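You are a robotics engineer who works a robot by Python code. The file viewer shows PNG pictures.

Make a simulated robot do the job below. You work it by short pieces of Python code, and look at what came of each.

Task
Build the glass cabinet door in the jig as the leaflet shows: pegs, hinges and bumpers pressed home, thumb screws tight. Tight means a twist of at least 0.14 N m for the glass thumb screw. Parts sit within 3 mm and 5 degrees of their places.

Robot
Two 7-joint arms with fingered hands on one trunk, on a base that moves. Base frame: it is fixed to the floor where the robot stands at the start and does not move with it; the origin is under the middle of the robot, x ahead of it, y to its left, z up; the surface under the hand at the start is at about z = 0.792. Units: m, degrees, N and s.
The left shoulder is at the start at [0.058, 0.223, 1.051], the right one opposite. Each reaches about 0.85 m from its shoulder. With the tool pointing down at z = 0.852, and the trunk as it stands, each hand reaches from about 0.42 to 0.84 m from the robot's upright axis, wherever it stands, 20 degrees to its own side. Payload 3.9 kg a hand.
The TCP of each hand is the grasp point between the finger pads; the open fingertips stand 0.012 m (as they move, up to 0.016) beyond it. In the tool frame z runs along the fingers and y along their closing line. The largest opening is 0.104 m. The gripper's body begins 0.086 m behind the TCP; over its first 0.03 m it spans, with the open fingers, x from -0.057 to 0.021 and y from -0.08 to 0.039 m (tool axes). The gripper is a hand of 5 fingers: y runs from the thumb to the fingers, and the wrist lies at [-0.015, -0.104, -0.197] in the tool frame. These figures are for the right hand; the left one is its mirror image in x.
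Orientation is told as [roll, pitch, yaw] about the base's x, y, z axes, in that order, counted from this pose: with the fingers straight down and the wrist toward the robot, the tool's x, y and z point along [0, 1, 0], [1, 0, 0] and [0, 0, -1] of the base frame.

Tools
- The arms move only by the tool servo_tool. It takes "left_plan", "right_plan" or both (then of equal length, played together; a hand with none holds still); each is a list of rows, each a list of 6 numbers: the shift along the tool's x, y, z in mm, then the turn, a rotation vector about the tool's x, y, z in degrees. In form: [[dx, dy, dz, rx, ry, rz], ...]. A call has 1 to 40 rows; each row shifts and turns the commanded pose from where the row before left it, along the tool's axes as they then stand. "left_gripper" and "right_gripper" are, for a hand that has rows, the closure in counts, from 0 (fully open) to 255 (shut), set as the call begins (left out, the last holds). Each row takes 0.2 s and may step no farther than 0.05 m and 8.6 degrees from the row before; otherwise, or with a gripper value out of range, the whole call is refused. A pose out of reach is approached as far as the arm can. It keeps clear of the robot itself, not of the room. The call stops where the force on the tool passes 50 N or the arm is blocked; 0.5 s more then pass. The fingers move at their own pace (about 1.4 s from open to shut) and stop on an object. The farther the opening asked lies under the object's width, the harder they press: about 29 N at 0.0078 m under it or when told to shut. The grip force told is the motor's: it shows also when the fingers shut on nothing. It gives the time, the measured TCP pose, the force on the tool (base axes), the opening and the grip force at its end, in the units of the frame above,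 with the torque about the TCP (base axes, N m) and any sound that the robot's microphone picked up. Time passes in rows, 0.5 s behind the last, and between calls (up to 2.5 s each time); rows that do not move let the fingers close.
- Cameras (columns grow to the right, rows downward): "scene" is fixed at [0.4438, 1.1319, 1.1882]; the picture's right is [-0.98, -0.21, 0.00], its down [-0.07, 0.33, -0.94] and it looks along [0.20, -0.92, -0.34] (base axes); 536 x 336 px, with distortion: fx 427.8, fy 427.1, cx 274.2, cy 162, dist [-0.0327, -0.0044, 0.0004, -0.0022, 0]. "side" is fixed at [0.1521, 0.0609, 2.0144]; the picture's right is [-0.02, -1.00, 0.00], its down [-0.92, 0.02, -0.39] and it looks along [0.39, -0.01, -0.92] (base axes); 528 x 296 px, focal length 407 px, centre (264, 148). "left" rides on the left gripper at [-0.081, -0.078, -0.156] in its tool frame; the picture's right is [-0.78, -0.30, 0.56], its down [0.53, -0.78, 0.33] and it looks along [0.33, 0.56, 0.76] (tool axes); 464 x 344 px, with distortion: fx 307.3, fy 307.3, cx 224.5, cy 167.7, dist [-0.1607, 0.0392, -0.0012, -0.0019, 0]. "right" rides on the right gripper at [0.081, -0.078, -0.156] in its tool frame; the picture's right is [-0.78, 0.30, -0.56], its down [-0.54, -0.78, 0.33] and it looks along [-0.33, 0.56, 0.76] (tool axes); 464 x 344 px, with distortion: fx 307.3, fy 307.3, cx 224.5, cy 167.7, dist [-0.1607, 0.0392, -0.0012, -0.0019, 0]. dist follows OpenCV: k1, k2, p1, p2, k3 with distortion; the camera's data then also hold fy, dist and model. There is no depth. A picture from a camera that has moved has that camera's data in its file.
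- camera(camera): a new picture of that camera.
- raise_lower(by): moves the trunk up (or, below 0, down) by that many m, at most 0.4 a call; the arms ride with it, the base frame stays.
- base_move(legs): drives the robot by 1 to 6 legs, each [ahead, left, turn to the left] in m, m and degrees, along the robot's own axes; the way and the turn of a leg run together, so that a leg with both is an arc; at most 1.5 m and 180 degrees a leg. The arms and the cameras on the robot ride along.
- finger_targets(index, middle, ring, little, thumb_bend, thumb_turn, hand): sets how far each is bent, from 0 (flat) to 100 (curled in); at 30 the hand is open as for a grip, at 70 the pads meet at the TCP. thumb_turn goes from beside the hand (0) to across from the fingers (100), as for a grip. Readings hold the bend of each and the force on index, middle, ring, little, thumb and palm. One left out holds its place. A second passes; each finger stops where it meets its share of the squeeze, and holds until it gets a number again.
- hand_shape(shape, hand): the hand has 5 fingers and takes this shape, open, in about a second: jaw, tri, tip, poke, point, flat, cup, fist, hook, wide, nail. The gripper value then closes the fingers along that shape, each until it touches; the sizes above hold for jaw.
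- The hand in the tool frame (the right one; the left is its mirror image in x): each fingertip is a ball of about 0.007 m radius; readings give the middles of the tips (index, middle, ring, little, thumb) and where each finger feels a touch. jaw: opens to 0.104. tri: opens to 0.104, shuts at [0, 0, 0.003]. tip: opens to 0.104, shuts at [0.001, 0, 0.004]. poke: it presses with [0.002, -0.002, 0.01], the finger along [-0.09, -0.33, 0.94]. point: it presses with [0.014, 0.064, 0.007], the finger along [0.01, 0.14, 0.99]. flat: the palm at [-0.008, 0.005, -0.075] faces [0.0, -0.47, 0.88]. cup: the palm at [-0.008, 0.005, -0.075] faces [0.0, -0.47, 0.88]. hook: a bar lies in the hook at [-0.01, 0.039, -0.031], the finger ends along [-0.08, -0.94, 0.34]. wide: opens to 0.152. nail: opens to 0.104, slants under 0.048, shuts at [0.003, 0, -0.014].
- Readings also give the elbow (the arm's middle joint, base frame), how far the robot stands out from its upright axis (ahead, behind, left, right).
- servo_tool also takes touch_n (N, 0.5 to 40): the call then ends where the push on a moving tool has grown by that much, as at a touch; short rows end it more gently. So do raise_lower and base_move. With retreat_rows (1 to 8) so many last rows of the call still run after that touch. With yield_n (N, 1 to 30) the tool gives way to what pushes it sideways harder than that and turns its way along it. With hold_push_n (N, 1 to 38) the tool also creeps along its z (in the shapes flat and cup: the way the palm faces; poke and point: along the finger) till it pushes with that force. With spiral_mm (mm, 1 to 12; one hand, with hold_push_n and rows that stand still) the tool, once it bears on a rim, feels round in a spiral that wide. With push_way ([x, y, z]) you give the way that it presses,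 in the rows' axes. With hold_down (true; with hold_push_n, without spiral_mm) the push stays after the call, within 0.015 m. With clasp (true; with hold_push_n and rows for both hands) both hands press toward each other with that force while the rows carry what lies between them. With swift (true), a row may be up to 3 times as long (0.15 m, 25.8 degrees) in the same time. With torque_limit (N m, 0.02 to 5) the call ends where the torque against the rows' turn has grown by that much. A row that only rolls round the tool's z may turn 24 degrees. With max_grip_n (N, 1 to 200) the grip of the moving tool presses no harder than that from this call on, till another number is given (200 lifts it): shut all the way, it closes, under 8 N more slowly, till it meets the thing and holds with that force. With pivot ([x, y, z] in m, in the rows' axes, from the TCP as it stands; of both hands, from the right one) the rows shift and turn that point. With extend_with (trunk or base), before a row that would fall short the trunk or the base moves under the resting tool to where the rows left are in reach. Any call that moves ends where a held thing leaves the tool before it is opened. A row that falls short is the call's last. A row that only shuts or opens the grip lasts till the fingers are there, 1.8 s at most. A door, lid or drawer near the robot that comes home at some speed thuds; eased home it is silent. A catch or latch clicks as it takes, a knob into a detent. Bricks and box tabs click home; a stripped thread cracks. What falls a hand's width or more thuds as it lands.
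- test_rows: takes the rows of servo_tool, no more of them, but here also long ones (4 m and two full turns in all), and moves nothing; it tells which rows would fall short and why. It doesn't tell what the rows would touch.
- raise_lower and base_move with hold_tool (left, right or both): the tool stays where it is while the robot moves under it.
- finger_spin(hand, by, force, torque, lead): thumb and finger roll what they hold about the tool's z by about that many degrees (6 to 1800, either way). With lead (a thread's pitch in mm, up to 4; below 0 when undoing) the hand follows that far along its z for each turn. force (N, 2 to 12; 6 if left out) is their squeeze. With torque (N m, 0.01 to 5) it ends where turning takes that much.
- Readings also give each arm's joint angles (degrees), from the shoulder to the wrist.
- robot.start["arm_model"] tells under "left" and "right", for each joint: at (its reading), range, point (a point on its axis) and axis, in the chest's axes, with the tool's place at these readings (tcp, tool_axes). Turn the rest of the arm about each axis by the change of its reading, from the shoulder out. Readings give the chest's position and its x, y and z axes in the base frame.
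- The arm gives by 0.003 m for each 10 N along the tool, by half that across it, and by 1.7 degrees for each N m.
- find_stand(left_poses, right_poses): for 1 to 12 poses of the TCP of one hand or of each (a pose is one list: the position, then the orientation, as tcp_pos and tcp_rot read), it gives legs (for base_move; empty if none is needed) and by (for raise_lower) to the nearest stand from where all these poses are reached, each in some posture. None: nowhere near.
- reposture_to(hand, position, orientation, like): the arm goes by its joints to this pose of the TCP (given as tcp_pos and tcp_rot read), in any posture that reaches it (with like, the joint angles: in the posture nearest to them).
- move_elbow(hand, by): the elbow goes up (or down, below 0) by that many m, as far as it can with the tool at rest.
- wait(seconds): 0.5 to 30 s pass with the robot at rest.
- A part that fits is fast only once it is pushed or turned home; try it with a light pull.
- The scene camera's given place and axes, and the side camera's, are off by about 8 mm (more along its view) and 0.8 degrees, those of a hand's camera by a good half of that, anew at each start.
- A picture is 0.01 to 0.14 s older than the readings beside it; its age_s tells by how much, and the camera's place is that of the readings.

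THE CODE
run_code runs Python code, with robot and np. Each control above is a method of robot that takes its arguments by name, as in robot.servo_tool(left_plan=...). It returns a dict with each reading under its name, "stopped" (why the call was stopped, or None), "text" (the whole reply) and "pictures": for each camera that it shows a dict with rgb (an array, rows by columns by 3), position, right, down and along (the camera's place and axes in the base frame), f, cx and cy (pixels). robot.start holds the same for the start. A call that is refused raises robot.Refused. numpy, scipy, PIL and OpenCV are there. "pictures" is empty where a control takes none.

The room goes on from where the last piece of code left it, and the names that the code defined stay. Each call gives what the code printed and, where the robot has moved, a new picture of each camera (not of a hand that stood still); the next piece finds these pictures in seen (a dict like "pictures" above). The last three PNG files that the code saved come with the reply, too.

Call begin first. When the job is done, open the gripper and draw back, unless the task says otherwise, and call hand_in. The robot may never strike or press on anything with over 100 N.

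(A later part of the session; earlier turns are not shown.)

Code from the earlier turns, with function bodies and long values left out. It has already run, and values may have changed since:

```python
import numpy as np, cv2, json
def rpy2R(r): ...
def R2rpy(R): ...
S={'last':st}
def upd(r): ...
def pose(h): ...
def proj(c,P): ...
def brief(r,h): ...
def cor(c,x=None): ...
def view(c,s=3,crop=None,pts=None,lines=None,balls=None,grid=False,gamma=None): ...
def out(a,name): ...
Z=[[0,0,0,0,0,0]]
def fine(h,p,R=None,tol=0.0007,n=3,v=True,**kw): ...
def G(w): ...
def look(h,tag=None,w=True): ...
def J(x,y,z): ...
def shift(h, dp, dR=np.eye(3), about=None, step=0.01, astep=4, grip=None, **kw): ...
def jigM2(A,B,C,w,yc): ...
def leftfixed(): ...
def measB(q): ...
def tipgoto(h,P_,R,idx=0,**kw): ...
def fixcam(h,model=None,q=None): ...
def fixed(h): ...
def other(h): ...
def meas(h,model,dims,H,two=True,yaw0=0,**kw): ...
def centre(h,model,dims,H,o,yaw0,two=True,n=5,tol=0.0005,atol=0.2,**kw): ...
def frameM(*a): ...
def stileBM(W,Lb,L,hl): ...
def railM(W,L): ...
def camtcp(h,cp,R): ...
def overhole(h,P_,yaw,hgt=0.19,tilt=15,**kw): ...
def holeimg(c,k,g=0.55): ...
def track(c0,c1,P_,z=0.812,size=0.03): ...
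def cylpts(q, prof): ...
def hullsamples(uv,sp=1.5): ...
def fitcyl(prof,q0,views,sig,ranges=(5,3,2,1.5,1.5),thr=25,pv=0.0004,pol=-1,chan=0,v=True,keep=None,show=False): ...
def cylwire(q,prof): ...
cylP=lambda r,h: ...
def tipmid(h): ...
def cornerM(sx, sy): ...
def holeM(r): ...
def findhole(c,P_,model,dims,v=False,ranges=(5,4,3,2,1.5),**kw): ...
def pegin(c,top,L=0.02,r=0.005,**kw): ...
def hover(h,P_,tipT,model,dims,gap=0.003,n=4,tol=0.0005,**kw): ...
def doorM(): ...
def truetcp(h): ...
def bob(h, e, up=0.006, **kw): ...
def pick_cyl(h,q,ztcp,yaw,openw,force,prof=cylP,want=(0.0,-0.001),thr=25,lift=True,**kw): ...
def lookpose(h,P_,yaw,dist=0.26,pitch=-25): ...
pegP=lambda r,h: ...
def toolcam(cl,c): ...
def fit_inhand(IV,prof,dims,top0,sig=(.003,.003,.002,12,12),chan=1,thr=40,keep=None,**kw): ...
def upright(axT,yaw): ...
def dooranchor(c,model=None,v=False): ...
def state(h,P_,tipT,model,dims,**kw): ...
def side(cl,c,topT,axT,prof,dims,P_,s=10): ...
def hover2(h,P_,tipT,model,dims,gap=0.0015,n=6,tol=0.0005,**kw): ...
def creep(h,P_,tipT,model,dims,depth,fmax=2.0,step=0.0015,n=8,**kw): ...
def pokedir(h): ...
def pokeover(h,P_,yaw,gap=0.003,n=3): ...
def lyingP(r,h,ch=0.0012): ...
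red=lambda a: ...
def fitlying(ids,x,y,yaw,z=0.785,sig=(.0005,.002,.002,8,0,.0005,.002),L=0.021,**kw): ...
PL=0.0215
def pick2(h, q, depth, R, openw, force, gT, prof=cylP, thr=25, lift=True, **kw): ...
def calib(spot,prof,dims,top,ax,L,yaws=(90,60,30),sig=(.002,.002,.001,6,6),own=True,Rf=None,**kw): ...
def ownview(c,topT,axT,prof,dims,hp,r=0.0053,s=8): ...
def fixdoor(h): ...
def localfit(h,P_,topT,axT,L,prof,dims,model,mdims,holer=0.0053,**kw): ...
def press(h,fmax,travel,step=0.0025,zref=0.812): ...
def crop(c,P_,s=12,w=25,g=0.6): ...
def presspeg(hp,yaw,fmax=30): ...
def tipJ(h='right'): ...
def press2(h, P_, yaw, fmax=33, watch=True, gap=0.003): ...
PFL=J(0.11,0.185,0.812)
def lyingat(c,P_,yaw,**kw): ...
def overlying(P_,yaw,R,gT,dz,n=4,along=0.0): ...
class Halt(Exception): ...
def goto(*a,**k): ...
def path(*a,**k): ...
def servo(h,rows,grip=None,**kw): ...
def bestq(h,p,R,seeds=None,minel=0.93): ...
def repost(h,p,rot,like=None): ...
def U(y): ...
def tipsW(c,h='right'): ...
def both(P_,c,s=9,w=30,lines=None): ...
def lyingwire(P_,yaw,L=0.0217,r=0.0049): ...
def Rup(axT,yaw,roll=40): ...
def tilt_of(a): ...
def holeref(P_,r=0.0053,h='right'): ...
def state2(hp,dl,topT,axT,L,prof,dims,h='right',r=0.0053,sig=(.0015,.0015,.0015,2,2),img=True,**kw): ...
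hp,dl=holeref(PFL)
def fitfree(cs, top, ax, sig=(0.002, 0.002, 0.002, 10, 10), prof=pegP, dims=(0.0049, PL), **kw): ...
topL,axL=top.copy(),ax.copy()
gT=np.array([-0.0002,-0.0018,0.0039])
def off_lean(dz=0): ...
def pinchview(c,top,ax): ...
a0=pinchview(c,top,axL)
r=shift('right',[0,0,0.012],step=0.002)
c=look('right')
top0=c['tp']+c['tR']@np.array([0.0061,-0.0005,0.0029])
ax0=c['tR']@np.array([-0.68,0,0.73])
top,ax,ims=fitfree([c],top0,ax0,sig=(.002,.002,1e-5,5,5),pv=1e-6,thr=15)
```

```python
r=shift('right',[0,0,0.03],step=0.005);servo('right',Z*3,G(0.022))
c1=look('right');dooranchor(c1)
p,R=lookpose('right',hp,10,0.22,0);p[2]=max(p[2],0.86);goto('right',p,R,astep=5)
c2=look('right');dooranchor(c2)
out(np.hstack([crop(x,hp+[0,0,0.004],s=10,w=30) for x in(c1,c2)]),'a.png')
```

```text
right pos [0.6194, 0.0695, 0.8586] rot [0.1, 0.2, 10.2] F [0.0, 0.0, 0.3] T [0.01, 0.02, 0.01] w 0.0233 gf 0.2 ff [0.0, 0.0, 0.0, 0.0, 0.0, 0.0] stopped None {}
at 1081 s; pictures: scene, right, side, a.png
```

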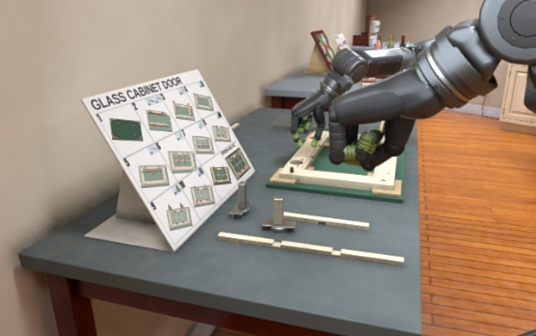

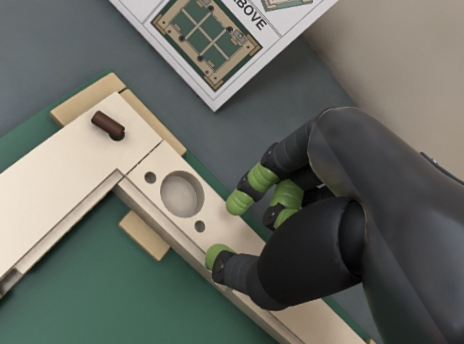

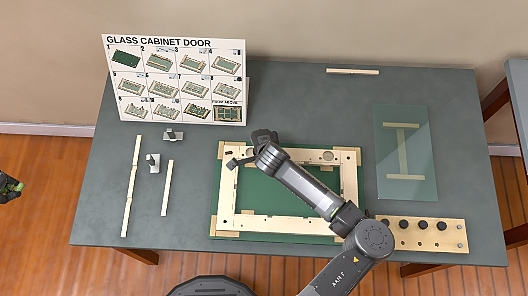

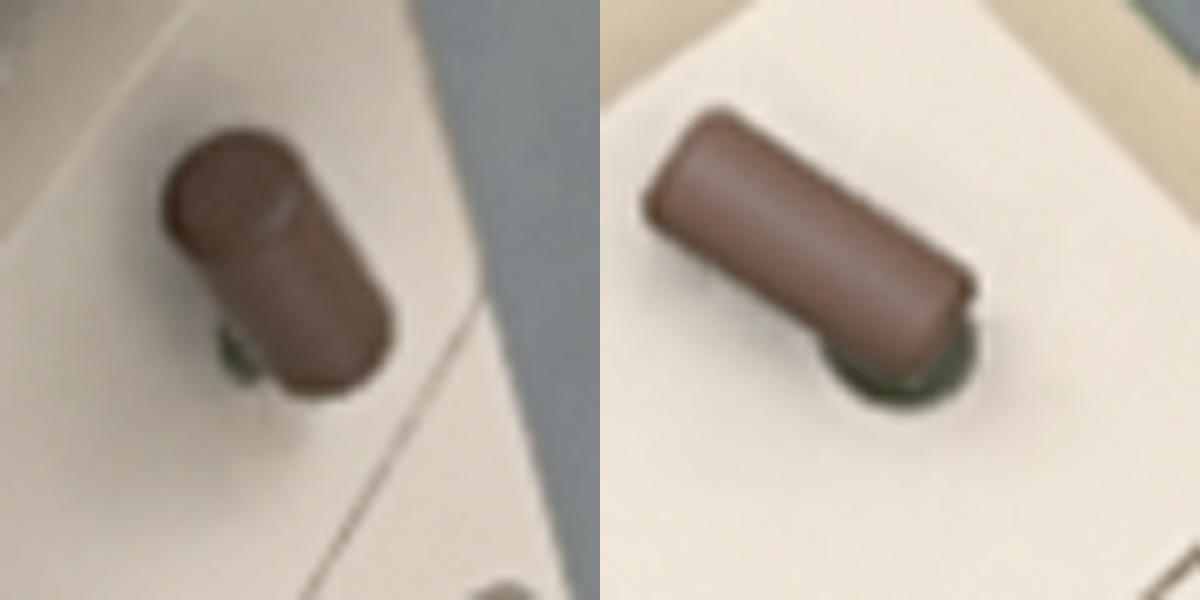

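```python
PB,yB,dm,ims=fitlying([c1['id'],c2['id']],hp[0],hp[1]+0.008,100,z=0.8169);print(PB,yB,dm,(PB-hp)*1000)
spot=J(0.045,0.188,0.812);res={}
def testlow(shape,roll,pitch=0):
    upd(robot.hand_shape(shape=shape,hand='right'));r=servo('right',Z*7,G(0.007))
    t=(np.array(r['right_fingertips'][0])+r['right_fingertips'][4])/2;R=rpy2R([roll,pitch,10])
    goto('right',spot+[0,0,0.035]-R@t,R,v=False,astep=5)
    goto('right',spot+[0,0,0.013]-R@t,R,v=False,touch_n=2,step=0.005)
    r=servo('right',Z*6,hold_push_n=1.5,push_way=list(R.T@[0,0,-1.]))
    c=look('right');dooranchor(c);tw=tipsW(c)
    print(shape,roll,'tips mm over wood',[round((x[2]-0.812)*1000,1) for x in tw],'cam z',c['position'][2].round(3),S['last']['right_mean force'],S['last']['right_finger forces'],S['last'].get('right_touch'),S['last']['right_fingertips'][0],S['last']['right_fingertips'][4])
    shift('right',[0,0,0.04],step=0.01);return view(c,6,(190,160,290,290),gamma=0.6,balls=[(x,0.007) for x in tw])
goto('right',spot+[0,0,0.06],[-30,0,10],v=False)
ims=[testlow('tip',-56),testlow('nail',-48)]
out(np.hstack(ims),'a.png')
```

```text
cyl [-0.0001  0.0023 -0.0002 -0.8964  0.      0.0046  0.0216] [51, 60]
[0.6383 0.1666 0.817 ] 100.89642335079807 [0.0046 0.0216] [-2.1992  7.3863  5.0464]
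tip -56 tips mm over wood [7.6, 9.1] cam z 0.842 [0.11, -0.15, -0.28] [0.1, 0.0, 0.1, 0.0, 0.1, 0.1] None [0.0007, 0.01, 0.0039] [0.0001, -0.0127, 0.0024]
  !! off by 4.5 mm 0.4 deg {}
nail -48 tips mm over wood [8.6, 8.8] cam z 0.858 [-0.07, -0.17, -0.04] [0.0, 0.0, 0.0, 0.1, 0.0, 0.0] None [0.0031, 0.0111, -0.0139] [0.0032, -0.0118, -0.0142]
at 1105 s; pictures: scene, right, side, a.png
```

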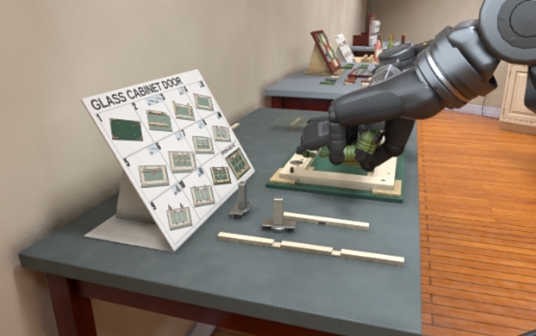

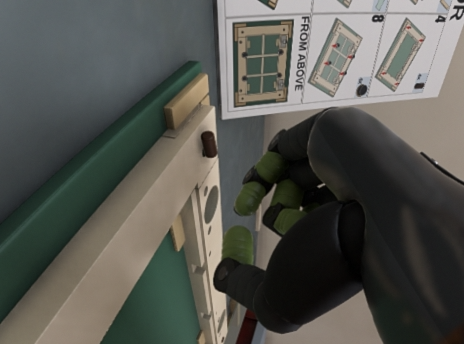

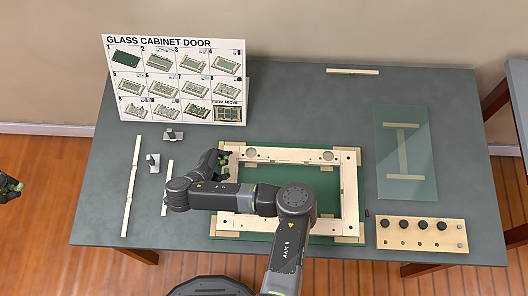

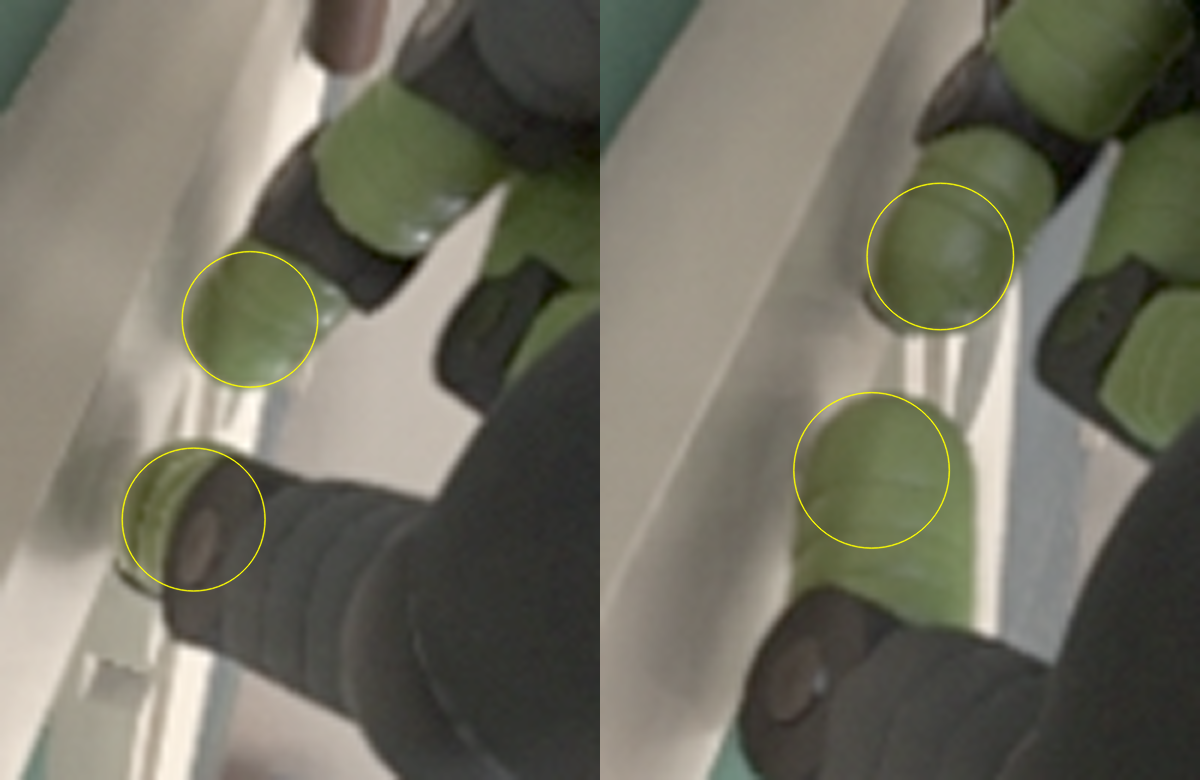

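```python
def testlow(shape,roll,pitch=0):
    upd(robot.hand_shape(shape=shape,hand='right'));r=servo('right',Z*7,G(0.007))
    t=(np.array(r['right_fingertips'][0])+r['right_fingertips'][4])/2;R=rpy2R([roll,pitch,10])
    goto('right',spot+[0,0,0.03]-R@t,R,v=False,astep=5)
    goto('right',spot+[0,0,0.011]-R@t,R,v=False,touch_n=2,step=0.005)
    for i in range(8):
        c=look('right');dooranchor(c);tw=tipsW(c);L=S['last']
        print(' ',shape,roll,[round((x[2]-0.812)*1000,1) for x in tw],'Fz',L['right_mean force'][2],L['right_finger forces'],L.get('right_touch'))
        if L['right_mean force'][2]>3: break
        shift('right',[0,0,-0.001],step=0.0005)
    shift('right',[0,0,0.03],step=0.01);return view(c,6,(190,160,290,290),gamma=0.6,balls=[(x,0.007) for x in tw])
ims=[testlow('nail',-48),testlow('tip',-56)]
out(np.hstack(ims),'a.png')
```

```text
nail -48 [10.1, 10.9] Fz 0.16 [0.1, 0.0, 0.1, 0.0, 0.1, 0.1] None
  nail -48 [10.2, 11.1] Fz 0.0 [0.0, 0.0, 0.0, 0.0, 0.0, 0.0] None
  nail -48 [9.4, 10.3] Fz 0.07 [0.1, 0.1, 0.0, 0.0, 0.1, 0.0] None
  nail -48 [8.6, 9.4] Fz -0.06 [0.0, 0.0, 0.1, 0.0, 0.1, 0.0] None
  nail -48 [7.5, 8.7] Fz 1.88 [1.2, 0.0, 0.1, 0.0, 0.5, 0.1] [[0.0074, 0.0059, -0.0065], None, None, None, [0.008, -0.0067, -0.0079]]
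  nail -48 [7.5, 8.5] Fz 2.69 [2.7, 0.1, 0.0, 0.0, 0.1, 0.0] [[0.0068, 0.0052, -0.0074], None, None, None, None]
  nail -48 [7.5, 8.5] Fz 4.75 [4.2, 0.1, 0.0, 0.0, 0.3, 0.0] [[0.0072, 0.0064, -0.0071], None, None, None, None]
  tip -56 [8.7, 10.7] Fz 0.31 [0.0, 0.0, 0.0, 0.1, 0.0, 0.1] None
  tip -56 [7.6, 9.6] Fz -0.16 [0.0, 0.1, 0.1, 0.0, 0.0, 0.0] None
  tip -56 [6.8, 8.9] Fz 0.3 [0.0, 0.0, 0.0, 0.0, 0.0, 0.0] None
  tip -56 [6.0, 8.0] Fz 0.16 [0.1, 0.0, 0.0, 0.0, 0.0, 0.0] None
  tip -56 [5.7, 7.7] Fz 1.09 [1.3, 0.0, 0.0, 0.0, 0.0, 0.0] [[0.0041, 0.0119, 0.0122], None, None, None, None]
  tip -56 [7.1, 7.8] Fz 4.9 [5.7, 0.1, 0.1, 0.0, 0.0, 0.0] [[0.0029, 0.0078, 0.01], None, None, None, None]
at 1137 s; pictures: scene, right, side, a.png
```

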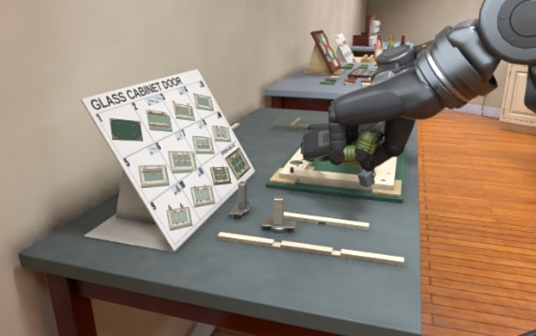

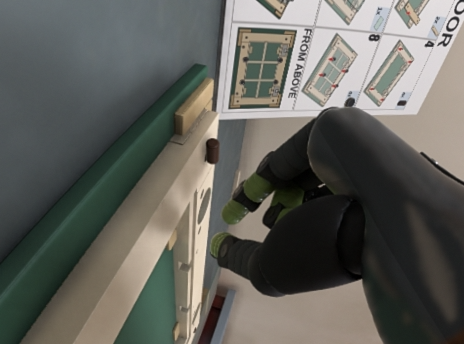

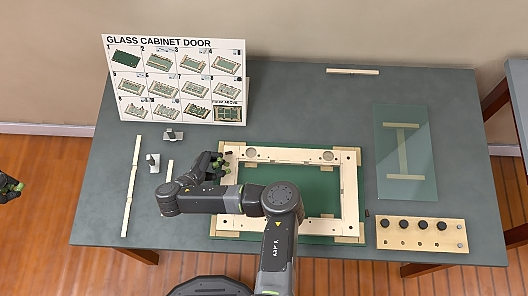

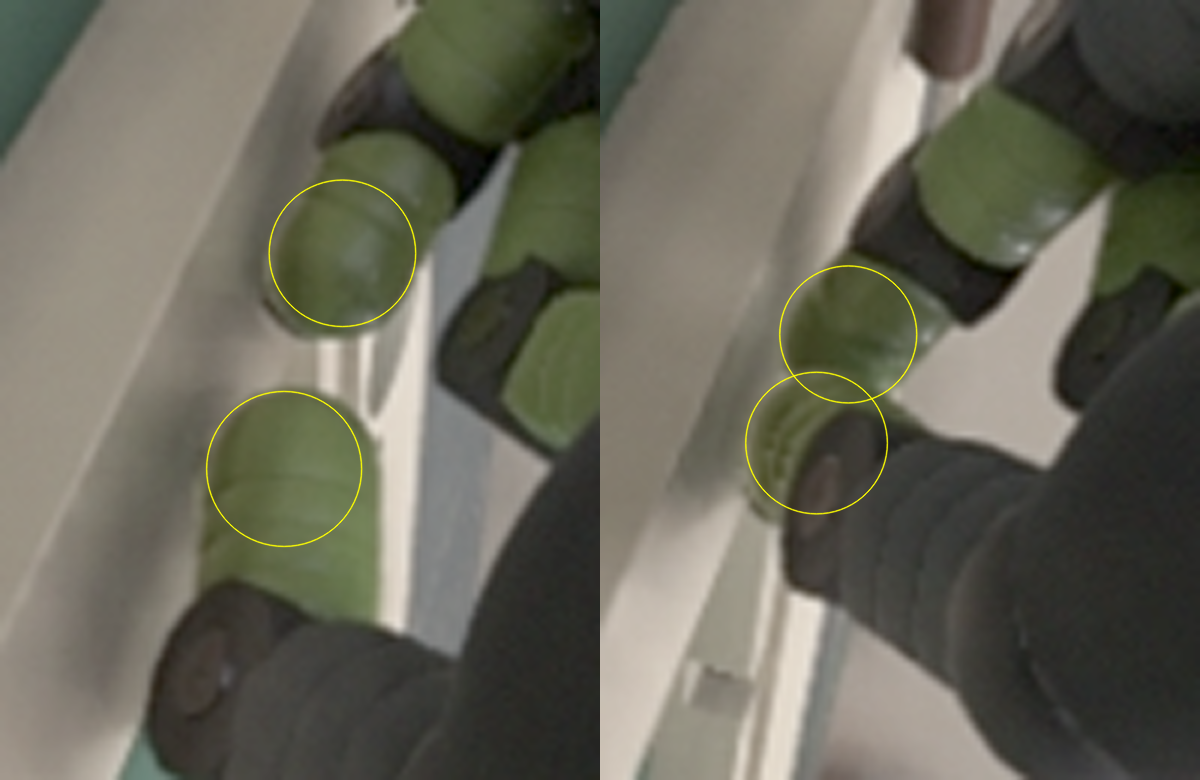

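```python
servo('right',Z*4,G(0.019))
psi=yB-90;Rg=rpy2R([-56,0,psi]);g=PB+U(yB)*0.005
def off_lying(dz=0,along=0.005):
    c=look('right');dooranchor(c);u=U(yB)
    top,ax,ims=fitfree([c],PB+u*PL/2,-u,sig=(.0015,.0015,1e-5,0,0),pv=1e-6,v=False,thr=15)
    e=top+ax*(PL/2-along)+[0,0,dz]-(c['tp']+c['tR']@gT);L=S['last']
    print('  off',(e*1000).round(1),'peg d',((top-PB-u*PL/2)*1000).round(1),'tips',[round((x[2]-PB[2]+0.005)*1000,1) for x in tipsW(c)],L['right_mean force'],L['right_finger forces']);return c,e,top
fine('right',g+[0,0,0.02]-Rg@gT,Rg,tol=0.0012,step=0.01)
for i in range(4):
    c,e,top=off_lying(0.005)
    if i>0 and np.abs(e[:2]).max()<0.0008 and abs(e[2])<0.001 or i==3: break
    r=bob('right',e*(1 if i==0 else 0.7),up=0.004)
for i in range(7):
    shift('right',[0,0,-0.0009],step=0.00045);c,e,top=off_lying(0)
    if max(S['last']['right_finger forces'])>0.35 or e[2]>-0.0012: break
out(pinchview(c,top,-U(yB)),'a.png')
```

```text
right pos [0.6372, 0.1749, 0.8384] rot [-55.9, 0.0, 11.1] F [0.9, 0.4, -0.2] T [0.02, 0.01, -0.02] w 0.0167 gf 0.1 ff [0.0, 0.1, 0.0, 0.0, 0.0, 0.1] stopped None {}
  off [  0.9   0.4 -13.8] peg d [-0.3 -0.1  0.1] tips [23.7, 24.3] [0.01, 0.29, -0.18] [0.0, 0.0, 0.0, 0.0, 0.1, 0.0]
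  off [ 0.6 -1.7  0.1] peg d [-0.6 -0.1  0.2] tips [9.9, 10.6] [0.26, 0.25, 0.23] [0.0, 0.1, 0.0, 0.1, 0.1, 0.1]
  off [-0.8  1.1 -0. ] peg d [-0.7 -0.1  0.2] tips [10.1, 10.7] [0.14, 0.27, 0.37] [0.1, 0.1, 0.0, 0.0, 0.0, 0.0]
  off [-0.8  0.6  0.3] peg d [-0.9 -0.2  0.2] tips [9.9, 10.5] [0.01, 0.7, -0.07] [0.0, 0.0, 0.1, 0.1, 0.0, 0.0]
  off [-0.7  1.  -3.7] peg d [-0.8 -0.2  0.2] tips [8.8, 9.4] [0.17, 0.31, 0.08] [0.0, 0.0, 0.1, 0.0, 0.0, 0.0]
  off [-0.5  1.1 -2.6] peg d [-0.7 -0.1  0.3] tips [7.8, 8.4] [-0.22, -0.01, -0.22] [0.0, 0.0, 0.0, 0.0, 0.0, 0.1]
  off [-0.5  1.1 -2.7] peg d [-0.7 -0.1  0.3] tips [7.8, 8.4] [-0.16, 0.06, -0.14] [0.0, 0.1, 0.0, 0.0, 0.1, 0.0]
  off [-0.4  0.8 -1.6] peg d [-0.9 -0.2  0.4] tips [6.9, 7.5] [-0.02, 0.09, 0.22] [0.3, 0.0, 0.1, 0.0, 0.2, 0.1]
  off [ 1.9  2.2 -1.5] peg d [1.5 0.3 0.2] tips [6.3, 8.0] [0.31, 0.51, 2.53] [2.2, 0.0, 0.1, 0.0, 0.6, 0.0]
at 1154 s; pictures: scene, right, side, a.png
```

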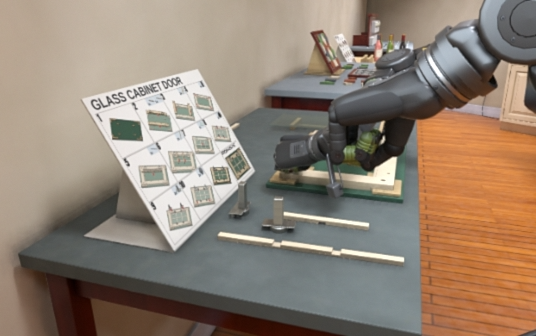

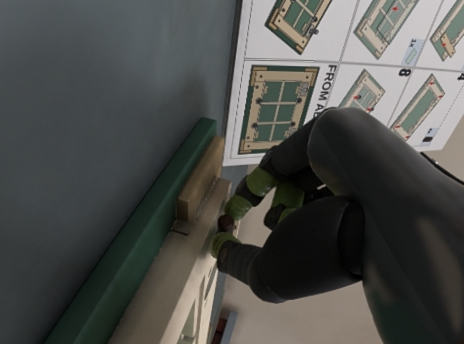

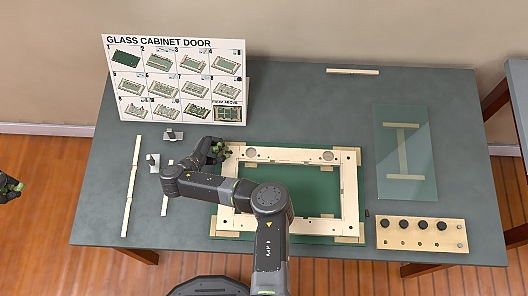

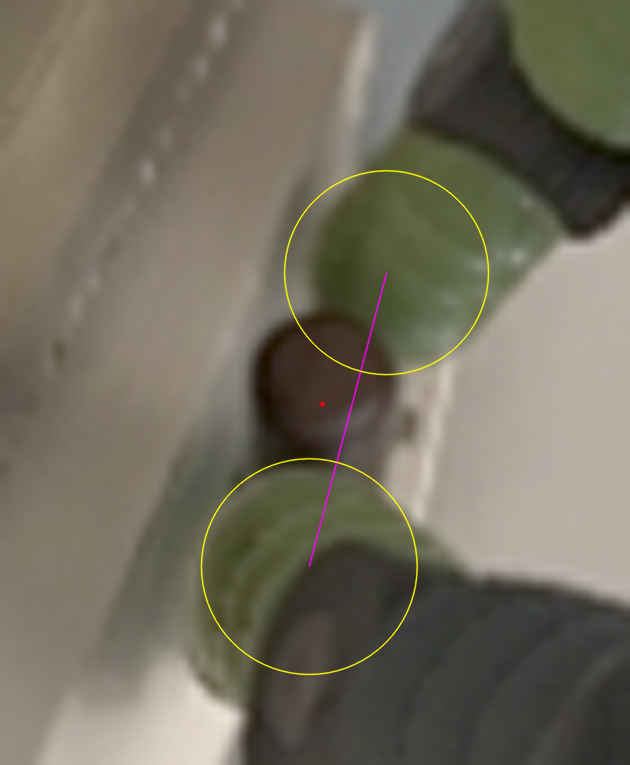

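```python
r=servo('right',Z*5,255,max_grip_n=4);brief(r,'right');print(r['right_fingertips'][0],r['right_fingertips'][4],r.get('right_touch'))
c,e,top=off_lying(0);a0=pinchview(c,top,-U(yB))
r=shift('right',[0,0,0.009],step=0.001);brief(r,'right');print(r['right_fingertips'][0],r['right_fingertips'][4],r.get('right_touch'))
c=look('right');dooranchor(c)
top,ax,ims=fitfree([c],top+[0,0,0.008],-U(yB),sig=(.002,.002,1e-5,3,3),pv=1e-6,thr=12)
topT,axT=c['tR'].T@(top-c['tp']),c['tR'].T@ax;print(topT,axT)
out(np.hstack([a0,pinchview(c,top,ax)]),'a.png')
```

```text
right pos [0.638, 0.1741, 0.8216] rot [-55.8, -0.2, 11.1] F [1.3, 0.0, 2.9] T [-0.02, -0.03, 0.08] w 0.0146 gf 4.0 ff [3.7, 0.0, 0.0, 0.0, 1.0, 0.0] stopped None {}
[0.0012, 0.0115, 0.0026] [0.0004, -0.0107, 0.001] [[0.0029, 0.0111, 0.0092], None, None, None, [0.0015, -0.004, 0.0029]]
  off [ 2.1  2.1 -1.7] peg d [1.8 0.3 0.2] tips [6.5, 8.2] [1.01, 0.67, 2.99] [3.5, 0.0, 0.0, 0.0, 1.2, 0.0]
right pos [0.6374, 0.1738, 0.83] rot [-55.8, -0.1, 11.1] F [0.2, -0.1, 0.3] T [0.01, -0.01, 0.0] w 0.0114 gf 3.0 ff [1.6, 0.0, 0.0, 0.0, 1.7, 0.0] stopped None {}
[0.0009, 0.0112, 0.0029] [-0.0004, -0.0097, 0.0018] [[0.0021, 0.0059, 0.0035], None, None, None, [0.0027, -0.0044, 0.0027]]
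cyl [-0.0011  0.0005  0.      3.1855  1.864   0.0049  0.0215] [29]
[ 0.0059  0.0005 -0.0003] [-0.511  -0.0235  0.8593]
at 1158 s; pictures: scene, right, side, a.png
```

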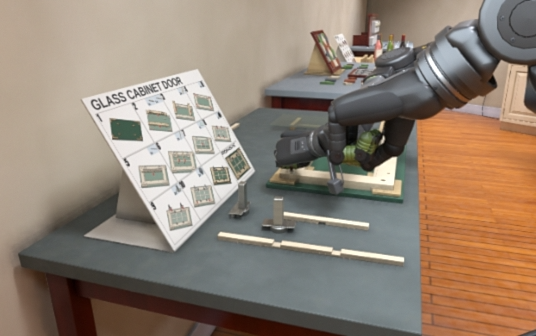

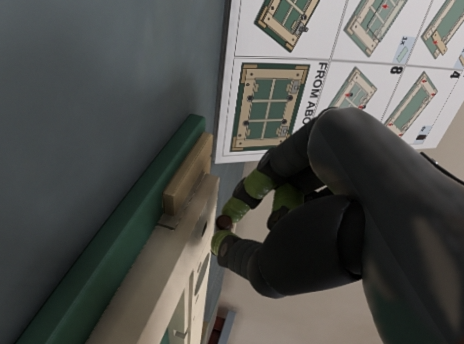

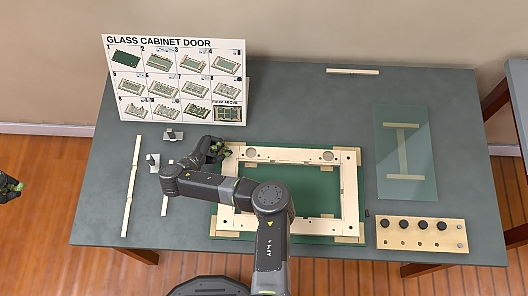

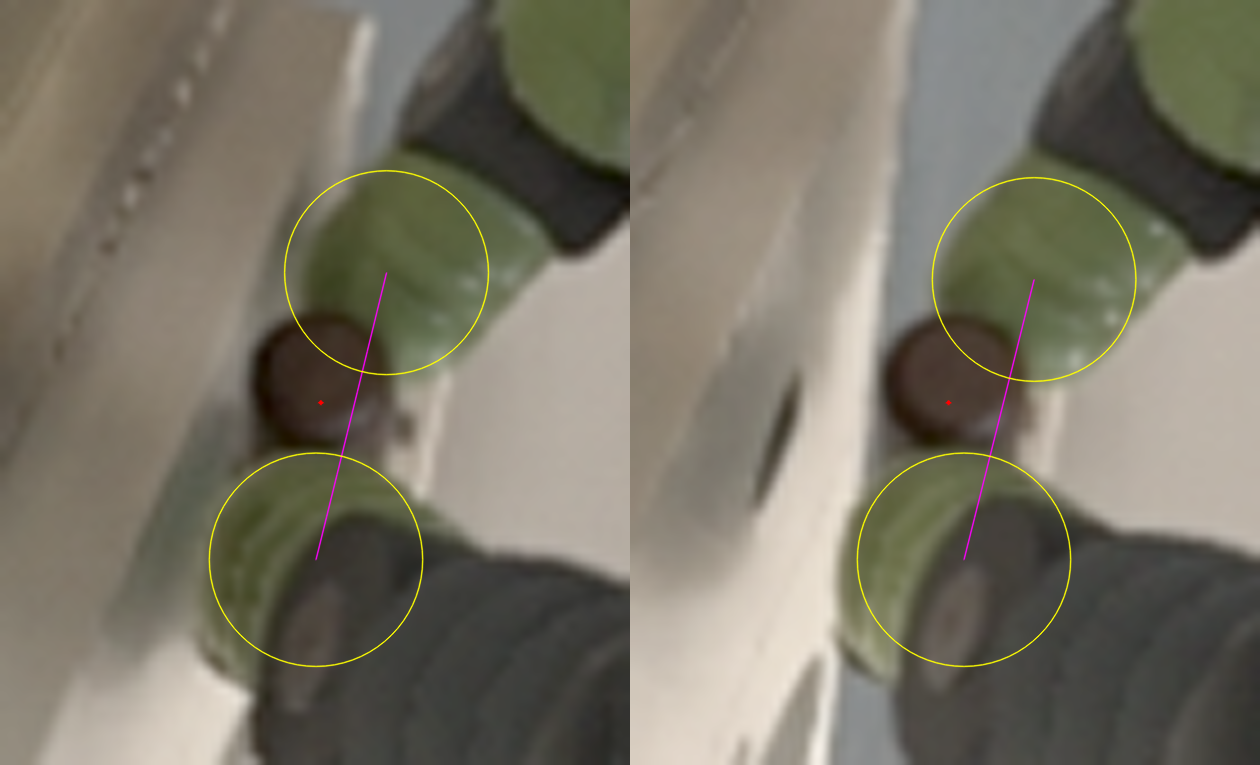

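```python
pin=J(0.055,0.125,0.838)
path('right',[(pose('right')[0]+[0,0,0.01],pose('right')[1]),(pin-Rg@gT,Rg)],step=0.01,v=False)
path('right',[(pin-R@gT,R) for R in(rpy2R([-25,0,12]),rpy2R([5,0,14]),rpy2R([32,0,15]))],step=0.008,astep=4);print(S['last']['right_joint angles'],S['last'].get('right_touch'))
p,R=lookpose('left',PFL,-60,0.29,-24)
goto('left',[0.55,0.45,0.96],[0,-20,-45],v=False);goto('left',p+[-0.02,0,0.03],R,v=False);goto('left',p,R)
cl=fixdoor('left')
topT,axT,im=calib(J(0.06,0.13,0.824),pegP,[0.0049,PL],topT,axT,PL,yaws=(45,-15,15),Rf=lambda yw:rpy2R([32,0,yw]))
out(im,'a.png');print(rpy2R([32,0,0])@axT,S['last']['right_joint angles'],S['last'].get('right_touch'),S['last']['right_finger forces'])
```

```text
right pos [0.5826, 0.1001, 0.8398] rot [32.3, 0.2, 14.8] F [-0.1, -0.1, -0.7] T [0.05, 0.04, -0.02] w 0.0075 gf 4.0 ff [2.1, 0.0, 0.1, 0.1, 2.0, 0.0] stopped None {}
[60.1, 57.0, -73.7, 94.2, 89.8, -34.6, 22.2] [[0.0021, 0.0057, 0.0037], None, None, None, [0.0014, -0.0032, 0.0044]]
  !! off by 4.0 mm 0.4 deg {}
left pos [0.6611, 0.3002, 0.8856] rot [0.2, -24.4, -60.1] F [-0.7, -0.7, -0.7] T [0.0, -0.03, -0.01] w 0.0002 gf 0.0 ff [0.0, 0.0, 0.0, 0.0, 0.0, 0.0] stopped None {}
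cyl [ 0.0065 -0.0003 -0.0003  0.0265 31.6025  0.0049  0.0215] [29, 20, 19, 13]
top [0.0065 0.0003 0.0003] ax [-0.524  -0.0005  0.8517] tip [-0.0047  0.0003  0.0186]
[-0.0005  0.0069 -1.    ] [65.3, 56.6, -80.4, 93.4, 91.8, -31.8, 22.4] [[0.0023, 0.0058, 0.0037], None, None, None, [0.0018, -0.0036, 0.0035]] [1.9, 0.0, 0.0, 0.0, 1.9, 0.1]
at 1180 s; pictures: scene, right, left, side, a.png
```

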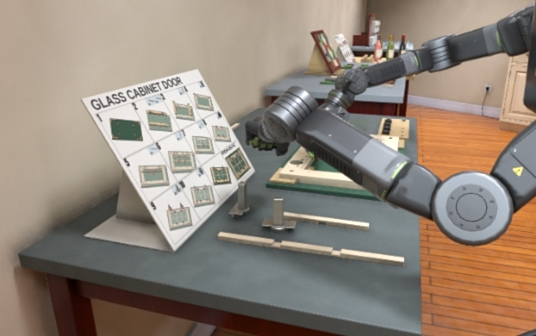

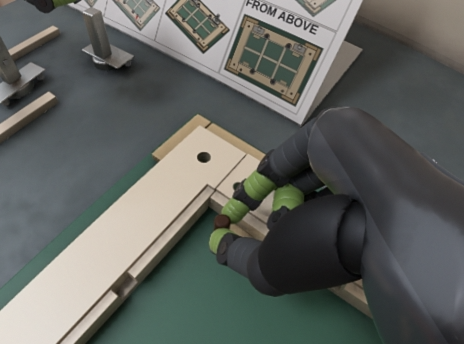

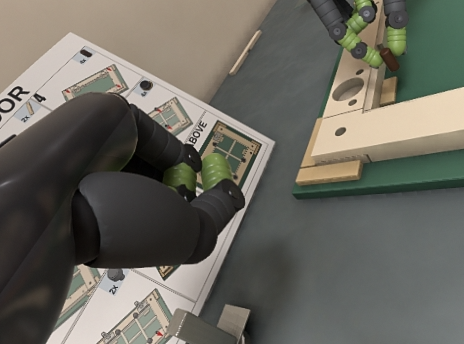

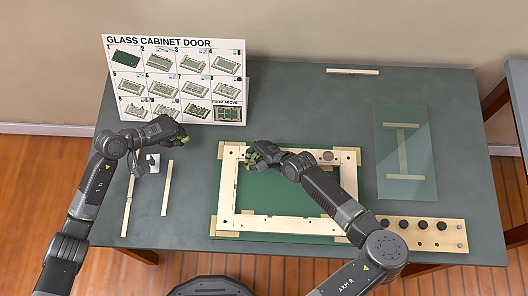

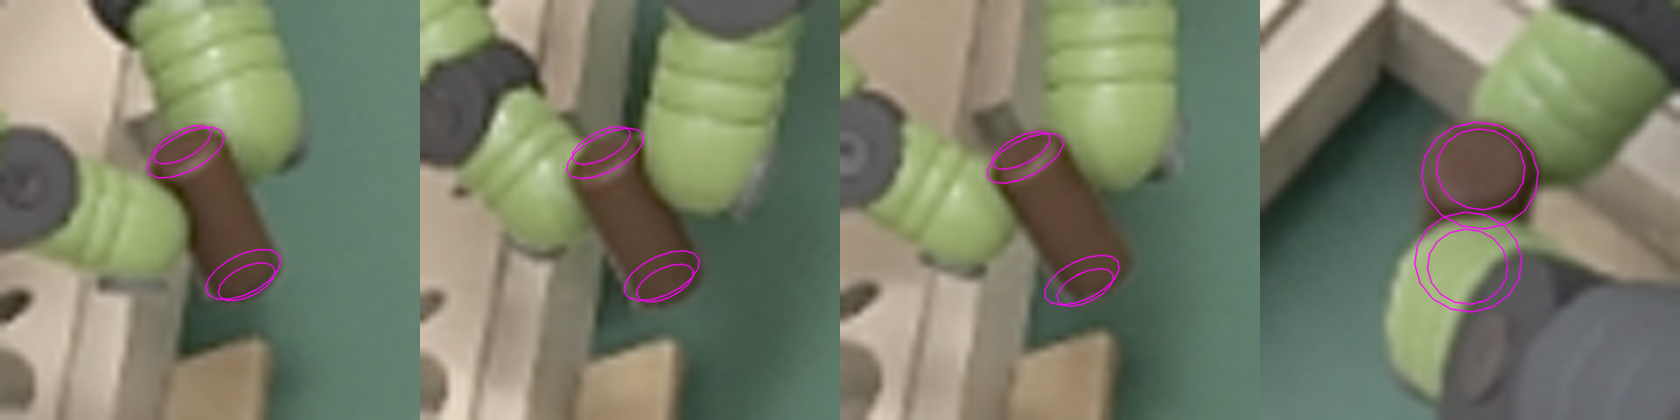

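```python
topT,axT,im=calib(J(0.105,0.172,0.826),pegP,[0.0049,PL],topT,axT,PL,yaws=(-15,45,15),Rf=lambda yw:rpy2R([32,0,yw]),ranges=None) if False else calib(J(0.108,0.166,0.826),pegP,[0.0049,PL],topT,axT,PL,yaws=(-15,45,15),Rf=lambda yw:rpy2R([32,0,yw]),thr=18)
out(im,'a.png');print(rpy2R([32,0,0])@axT,S['last']['right_finger forces'])
hp,dl=holeref(PFL)
```

```text
cyl [ 0.0058 -0.0005 -0.0009  2.7707 32.5296  0.0049  0.0215] [28, 41, 36, 33]
top [0.0058 0.0005 0.0009] ax [-0.5371 -0.0483  0.8421] tip [-0.0057 -0.0005  0.019 ]
[-0.0483 -0.0092 -0.9988] [1.8, 0.0, 0.0, 0.0, 1.7, 0.1]
  hole [109.6 185.2 812. ] other-cam shift [-0.1  0.2  0. ]
at 1187 s; pictures: scene, right, side, a.png
```

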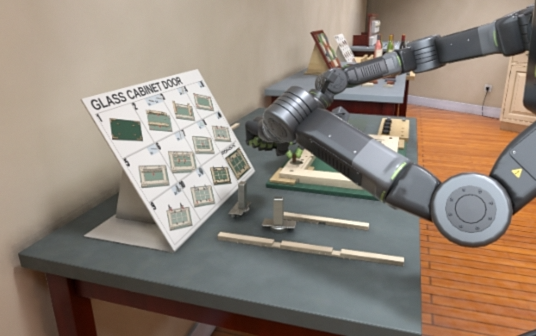

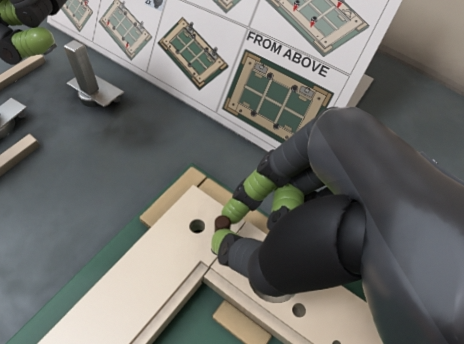

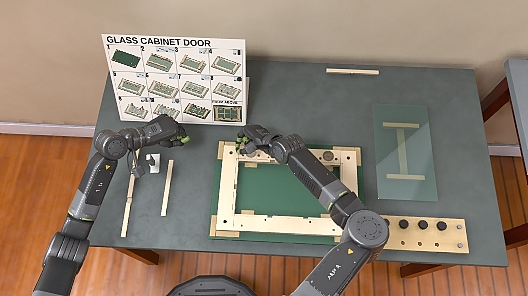

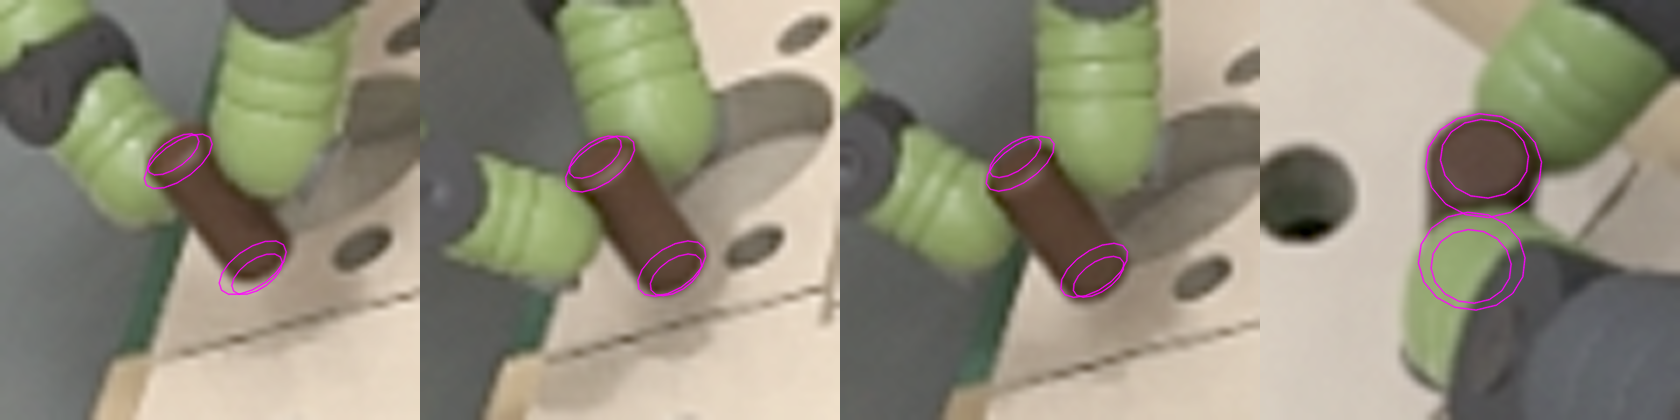

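```python
tipT=topT+axT*PL;Rr=Rup(axT,15,32);print(R2rpy(Rr))
def st(**k): return state2(hp,dl,topT,axT,PL,pegP,[0.0049,PL],thr=20,**k)
goto('right',hp+[0,0,0.009]-Rr@tipT,Rr,step=0.005,astep=2,v=False)
def tomouth(st,hp,z0=0.0007,tol=0.00055,n=7,h='right'):
    for i in range(n):
        tip,tip0,im=st();e=hp+[0,0,0.0025]-tip
        if i>0 and np.linalg.norm(e[:2])<tol+0.0004:
            # go on down in small steps while it stays centred
            for k in range(5):
                if tip[2]-hp[2]<z0 or np.linalg.norm((tip-hp)[:2])>0.0011: break
                shift(h,[0,0,-0.0008],step=0.0004);tip,tip0,im=st()
            if np.linalg.norm((tip-hp)[:2])<tol and tip[2]-hp[2]<z0: return True,im
            e=hp+[0,0,0.0025]-tip
        if i<n-1: bob(h,np.r_[e[:2]*(1 if i==0 else 0.7),e[2]],up=0.004)
    return False,im
ok,im=tomouth(st,hp);print(ok,S['last']['right_finger forces'])
out(im,'a.png')
```

```text
[32.5296 -2.7707 14.9872]
  tip-hole [-0.3 -0.8  9.1] (own [-0.7 -0.8 10. ] ) tilt [-0.4  0.2] F [-0.31, -0.1, 0.22]
  tip-hole [-0.4  0.7  2.1] (own [-0.8  0.3  3.4] ) tilt [ 0.4 -2.6] F [-0.32, -0.01, 0.08]
  tip-hole [-0.6  0.7  1.8] (own [-1.   0.3  3.2] ) tilt [ 0.4 -2.5] F [0.05, 0.24, -0.09]
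  tip-hole [-1.4  1.3  0.7] (own [-1.2  0.3  1.8] ) tilt [ 0.6 -0.4] F [0.03, -0.3, -0.05]
  tip-hole [-0.1  0.3  2. ] (own [-0.2 -0.6  3. ] ) tilt [ 0.3 -1.3] F [0.15, -0.13, -0.35]
  tip-hole [-0.1 -0.6  1.7] (own [-0.1 -1.5  2.8] ) tilt [ 0.5 -1.1] F [0.02, 0.18, 0.06]
  tip-hole [ 1.  -0.5  1. ] (own [ 0.5 -1.3  2.5] ) tilt [ 1.1 -2.4] F [0.25, 0.08, -0.04]
  tip-hole [-0.5  0.   2.7] (own [-1.  -0.3  3.8] ) tilt [-0.4 -0.2] F [-0.13, 0.25, -0.35]
  tip-hole [-0.7  0.3  2.1] (own [-0.2 -0.   3.4] ) tilt [-0.6  0.8] F [-0.11, -0.04, 0.07]
  tip-hole [-0.8  0.   2.4] (own [-0.2 -0.3  3.6] ) tilt [-0.7  0.9] F [-0.18, 0.1, 0.33]
  tip-hole [-0.3  0.2  0.7] (own [ 0.2 -0.2  2.1] ) tilt [-0.6  1. ] F [-0.11, -0.16, 0.28]
True [2.5, 0.1, 0.0, 0.0, 2.5, 0.1]
at 1202 s; pictures: scene, right, side, a.png
```

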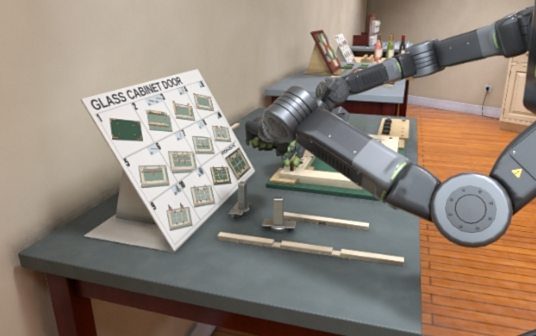

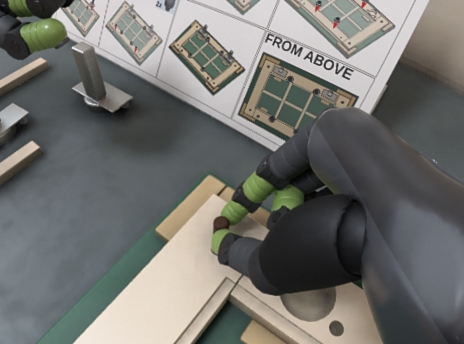

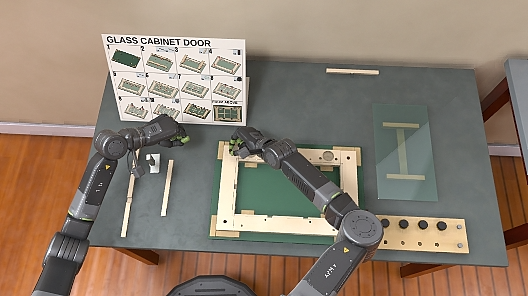

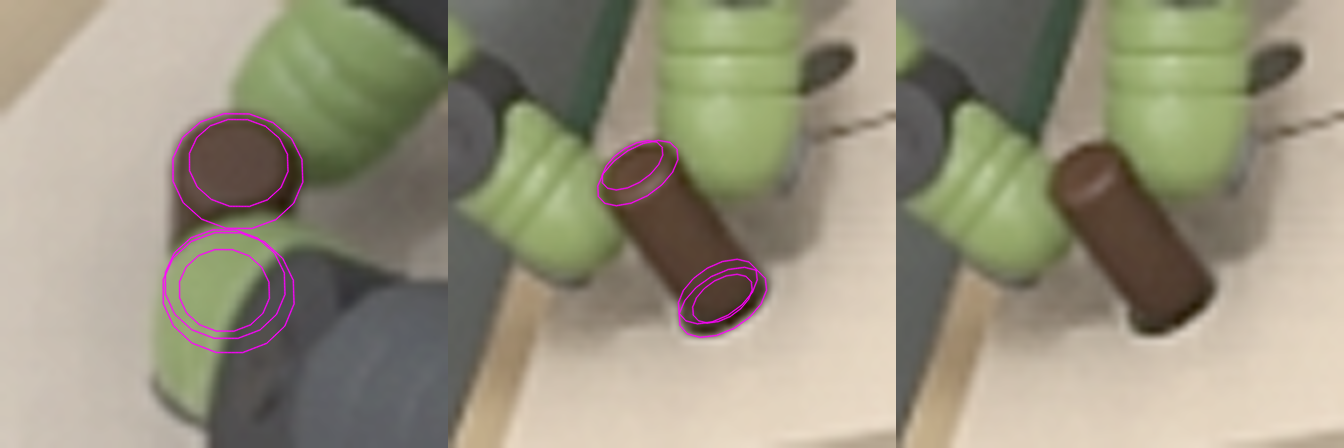

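```python
ims=[]
for i in range(12):
    r=shift('right',[0,0,-0.0008],step=0.0004)
    tip,tip0,im=st();ims.append(im)
    if r['stopped'] or S['last']['right_mean force'][2]>0.7 or tip[2]-hp[2]<-0.006 or (np.linalg.norm((tip-hp)[:2])>0.001 and tip[2]-hp[2]>-0.002): break
out(np.vstack(ims[-2:]),'a.png');print(S['last'].get('right_touch'),S['last']['right_finger forces'])
```

```text
tip-hole [-1.5 -0.6  0.1] (own [-0.8 -1.3  1.4] ) tilt [0.2 1.5] F [-0.09, 0.18, -0.26]
[[0.0023, 0.0051, 0.0054], None, None, None, [0.0015, -0.0044, 0.0036]] [2.4, 0.0, 0.1, 0.0, 2.5, 0.0]
at 1204 s; pictures: scene, side, a.png
```

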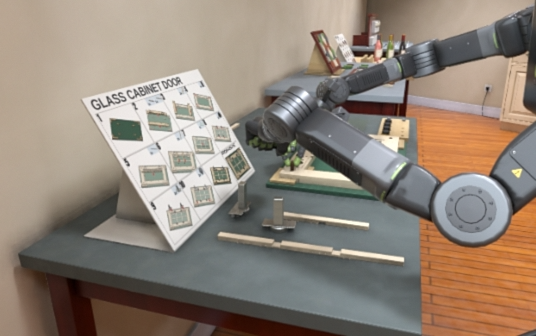

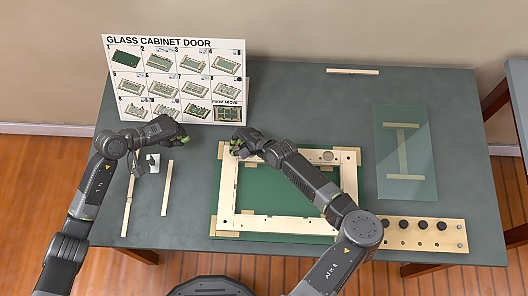

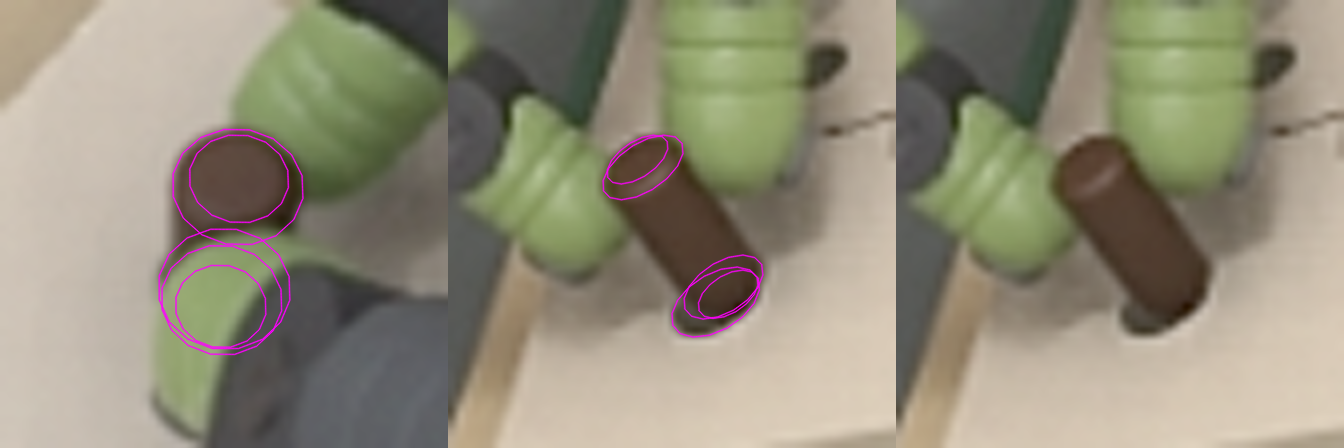

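```python
bob('right',[0.0010,0.0005,0.008],up=0.004)
tip,tip0,im=st()
for d in(-0.002,-0.002,0.004,-0.002,-0.002):
    r=upd(robot.raise_lower(by=d));print(d,r['stopped'],r['chest position'],r['right_joint angles']);tip,tip0,im=st()
    if tip[2]-hp[2]<0.0035: break
out(im,'a.png')
```

```text
tip-hole [0.1 1.  8. ] (own [0.7 0.6 9.2] ) tilt [-0.5  0.9] F [0.03, -0.17, 0.16]
-0.002 the held thing left the tool; the commanded pose is now the measured one [0.0572, 0.2831, 1.1597] [48.9, 39.0, -50.2, 83.2, 74.9, -46.1, 20.2]
  tip-hole [1.4 0.3 6.3] (own [0.1 1.  6.9] ) tilt [-0.  -0.4] F [0.38, -0.08, -0.15]
-0.002 None [0.0576, 0.2831, 1.1575] [41.7, 32.8, -35.5, 83.4, 67.5, -54.9, 16.4]
  tip-hole [0.8 0.4 4.9] (own [-0.3  1.3  4.8] ) tilt [-0.1 -0.4] F [0.01, 0.34, 0.07]
0.004 None [0.0568, 0.2821, 1.1603] [38.9, 28.8, -28.6, 83.2, 63.7, -59.6, 14.0]
  tip-hole [1.9 1.  8.2] (own [-0.3  1.2  9. ] ) tilt [ 0.2 -0.5] F [0.39, 0.09, -0.05]
-0.002 None [0.0579, 0.2836, 1.1587] [38.1, 27.2, -26.0, 83.3, 62.1, -61.3, 13.1]
  tip-hole [1.  0.8 6. ] (own [0.3 1.3 6.5] ) tilt [ 0.2 -0.2] F [0.25, 0.09, 0.11]
-0.002 None [0.0566, 0.2834, 1.1569] [37.2, 25.7, -23.6, 83.3, 60.6, -62.7, 12.0]
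  tip-hole [1.2 1.3 4.4] (own [0.  1.7 4.4] ) tilt [-0.1 -0.4] F [0.34, 0.19, -0.13]
at 1232 s; pictures: scene, right, left, side, a.png
```

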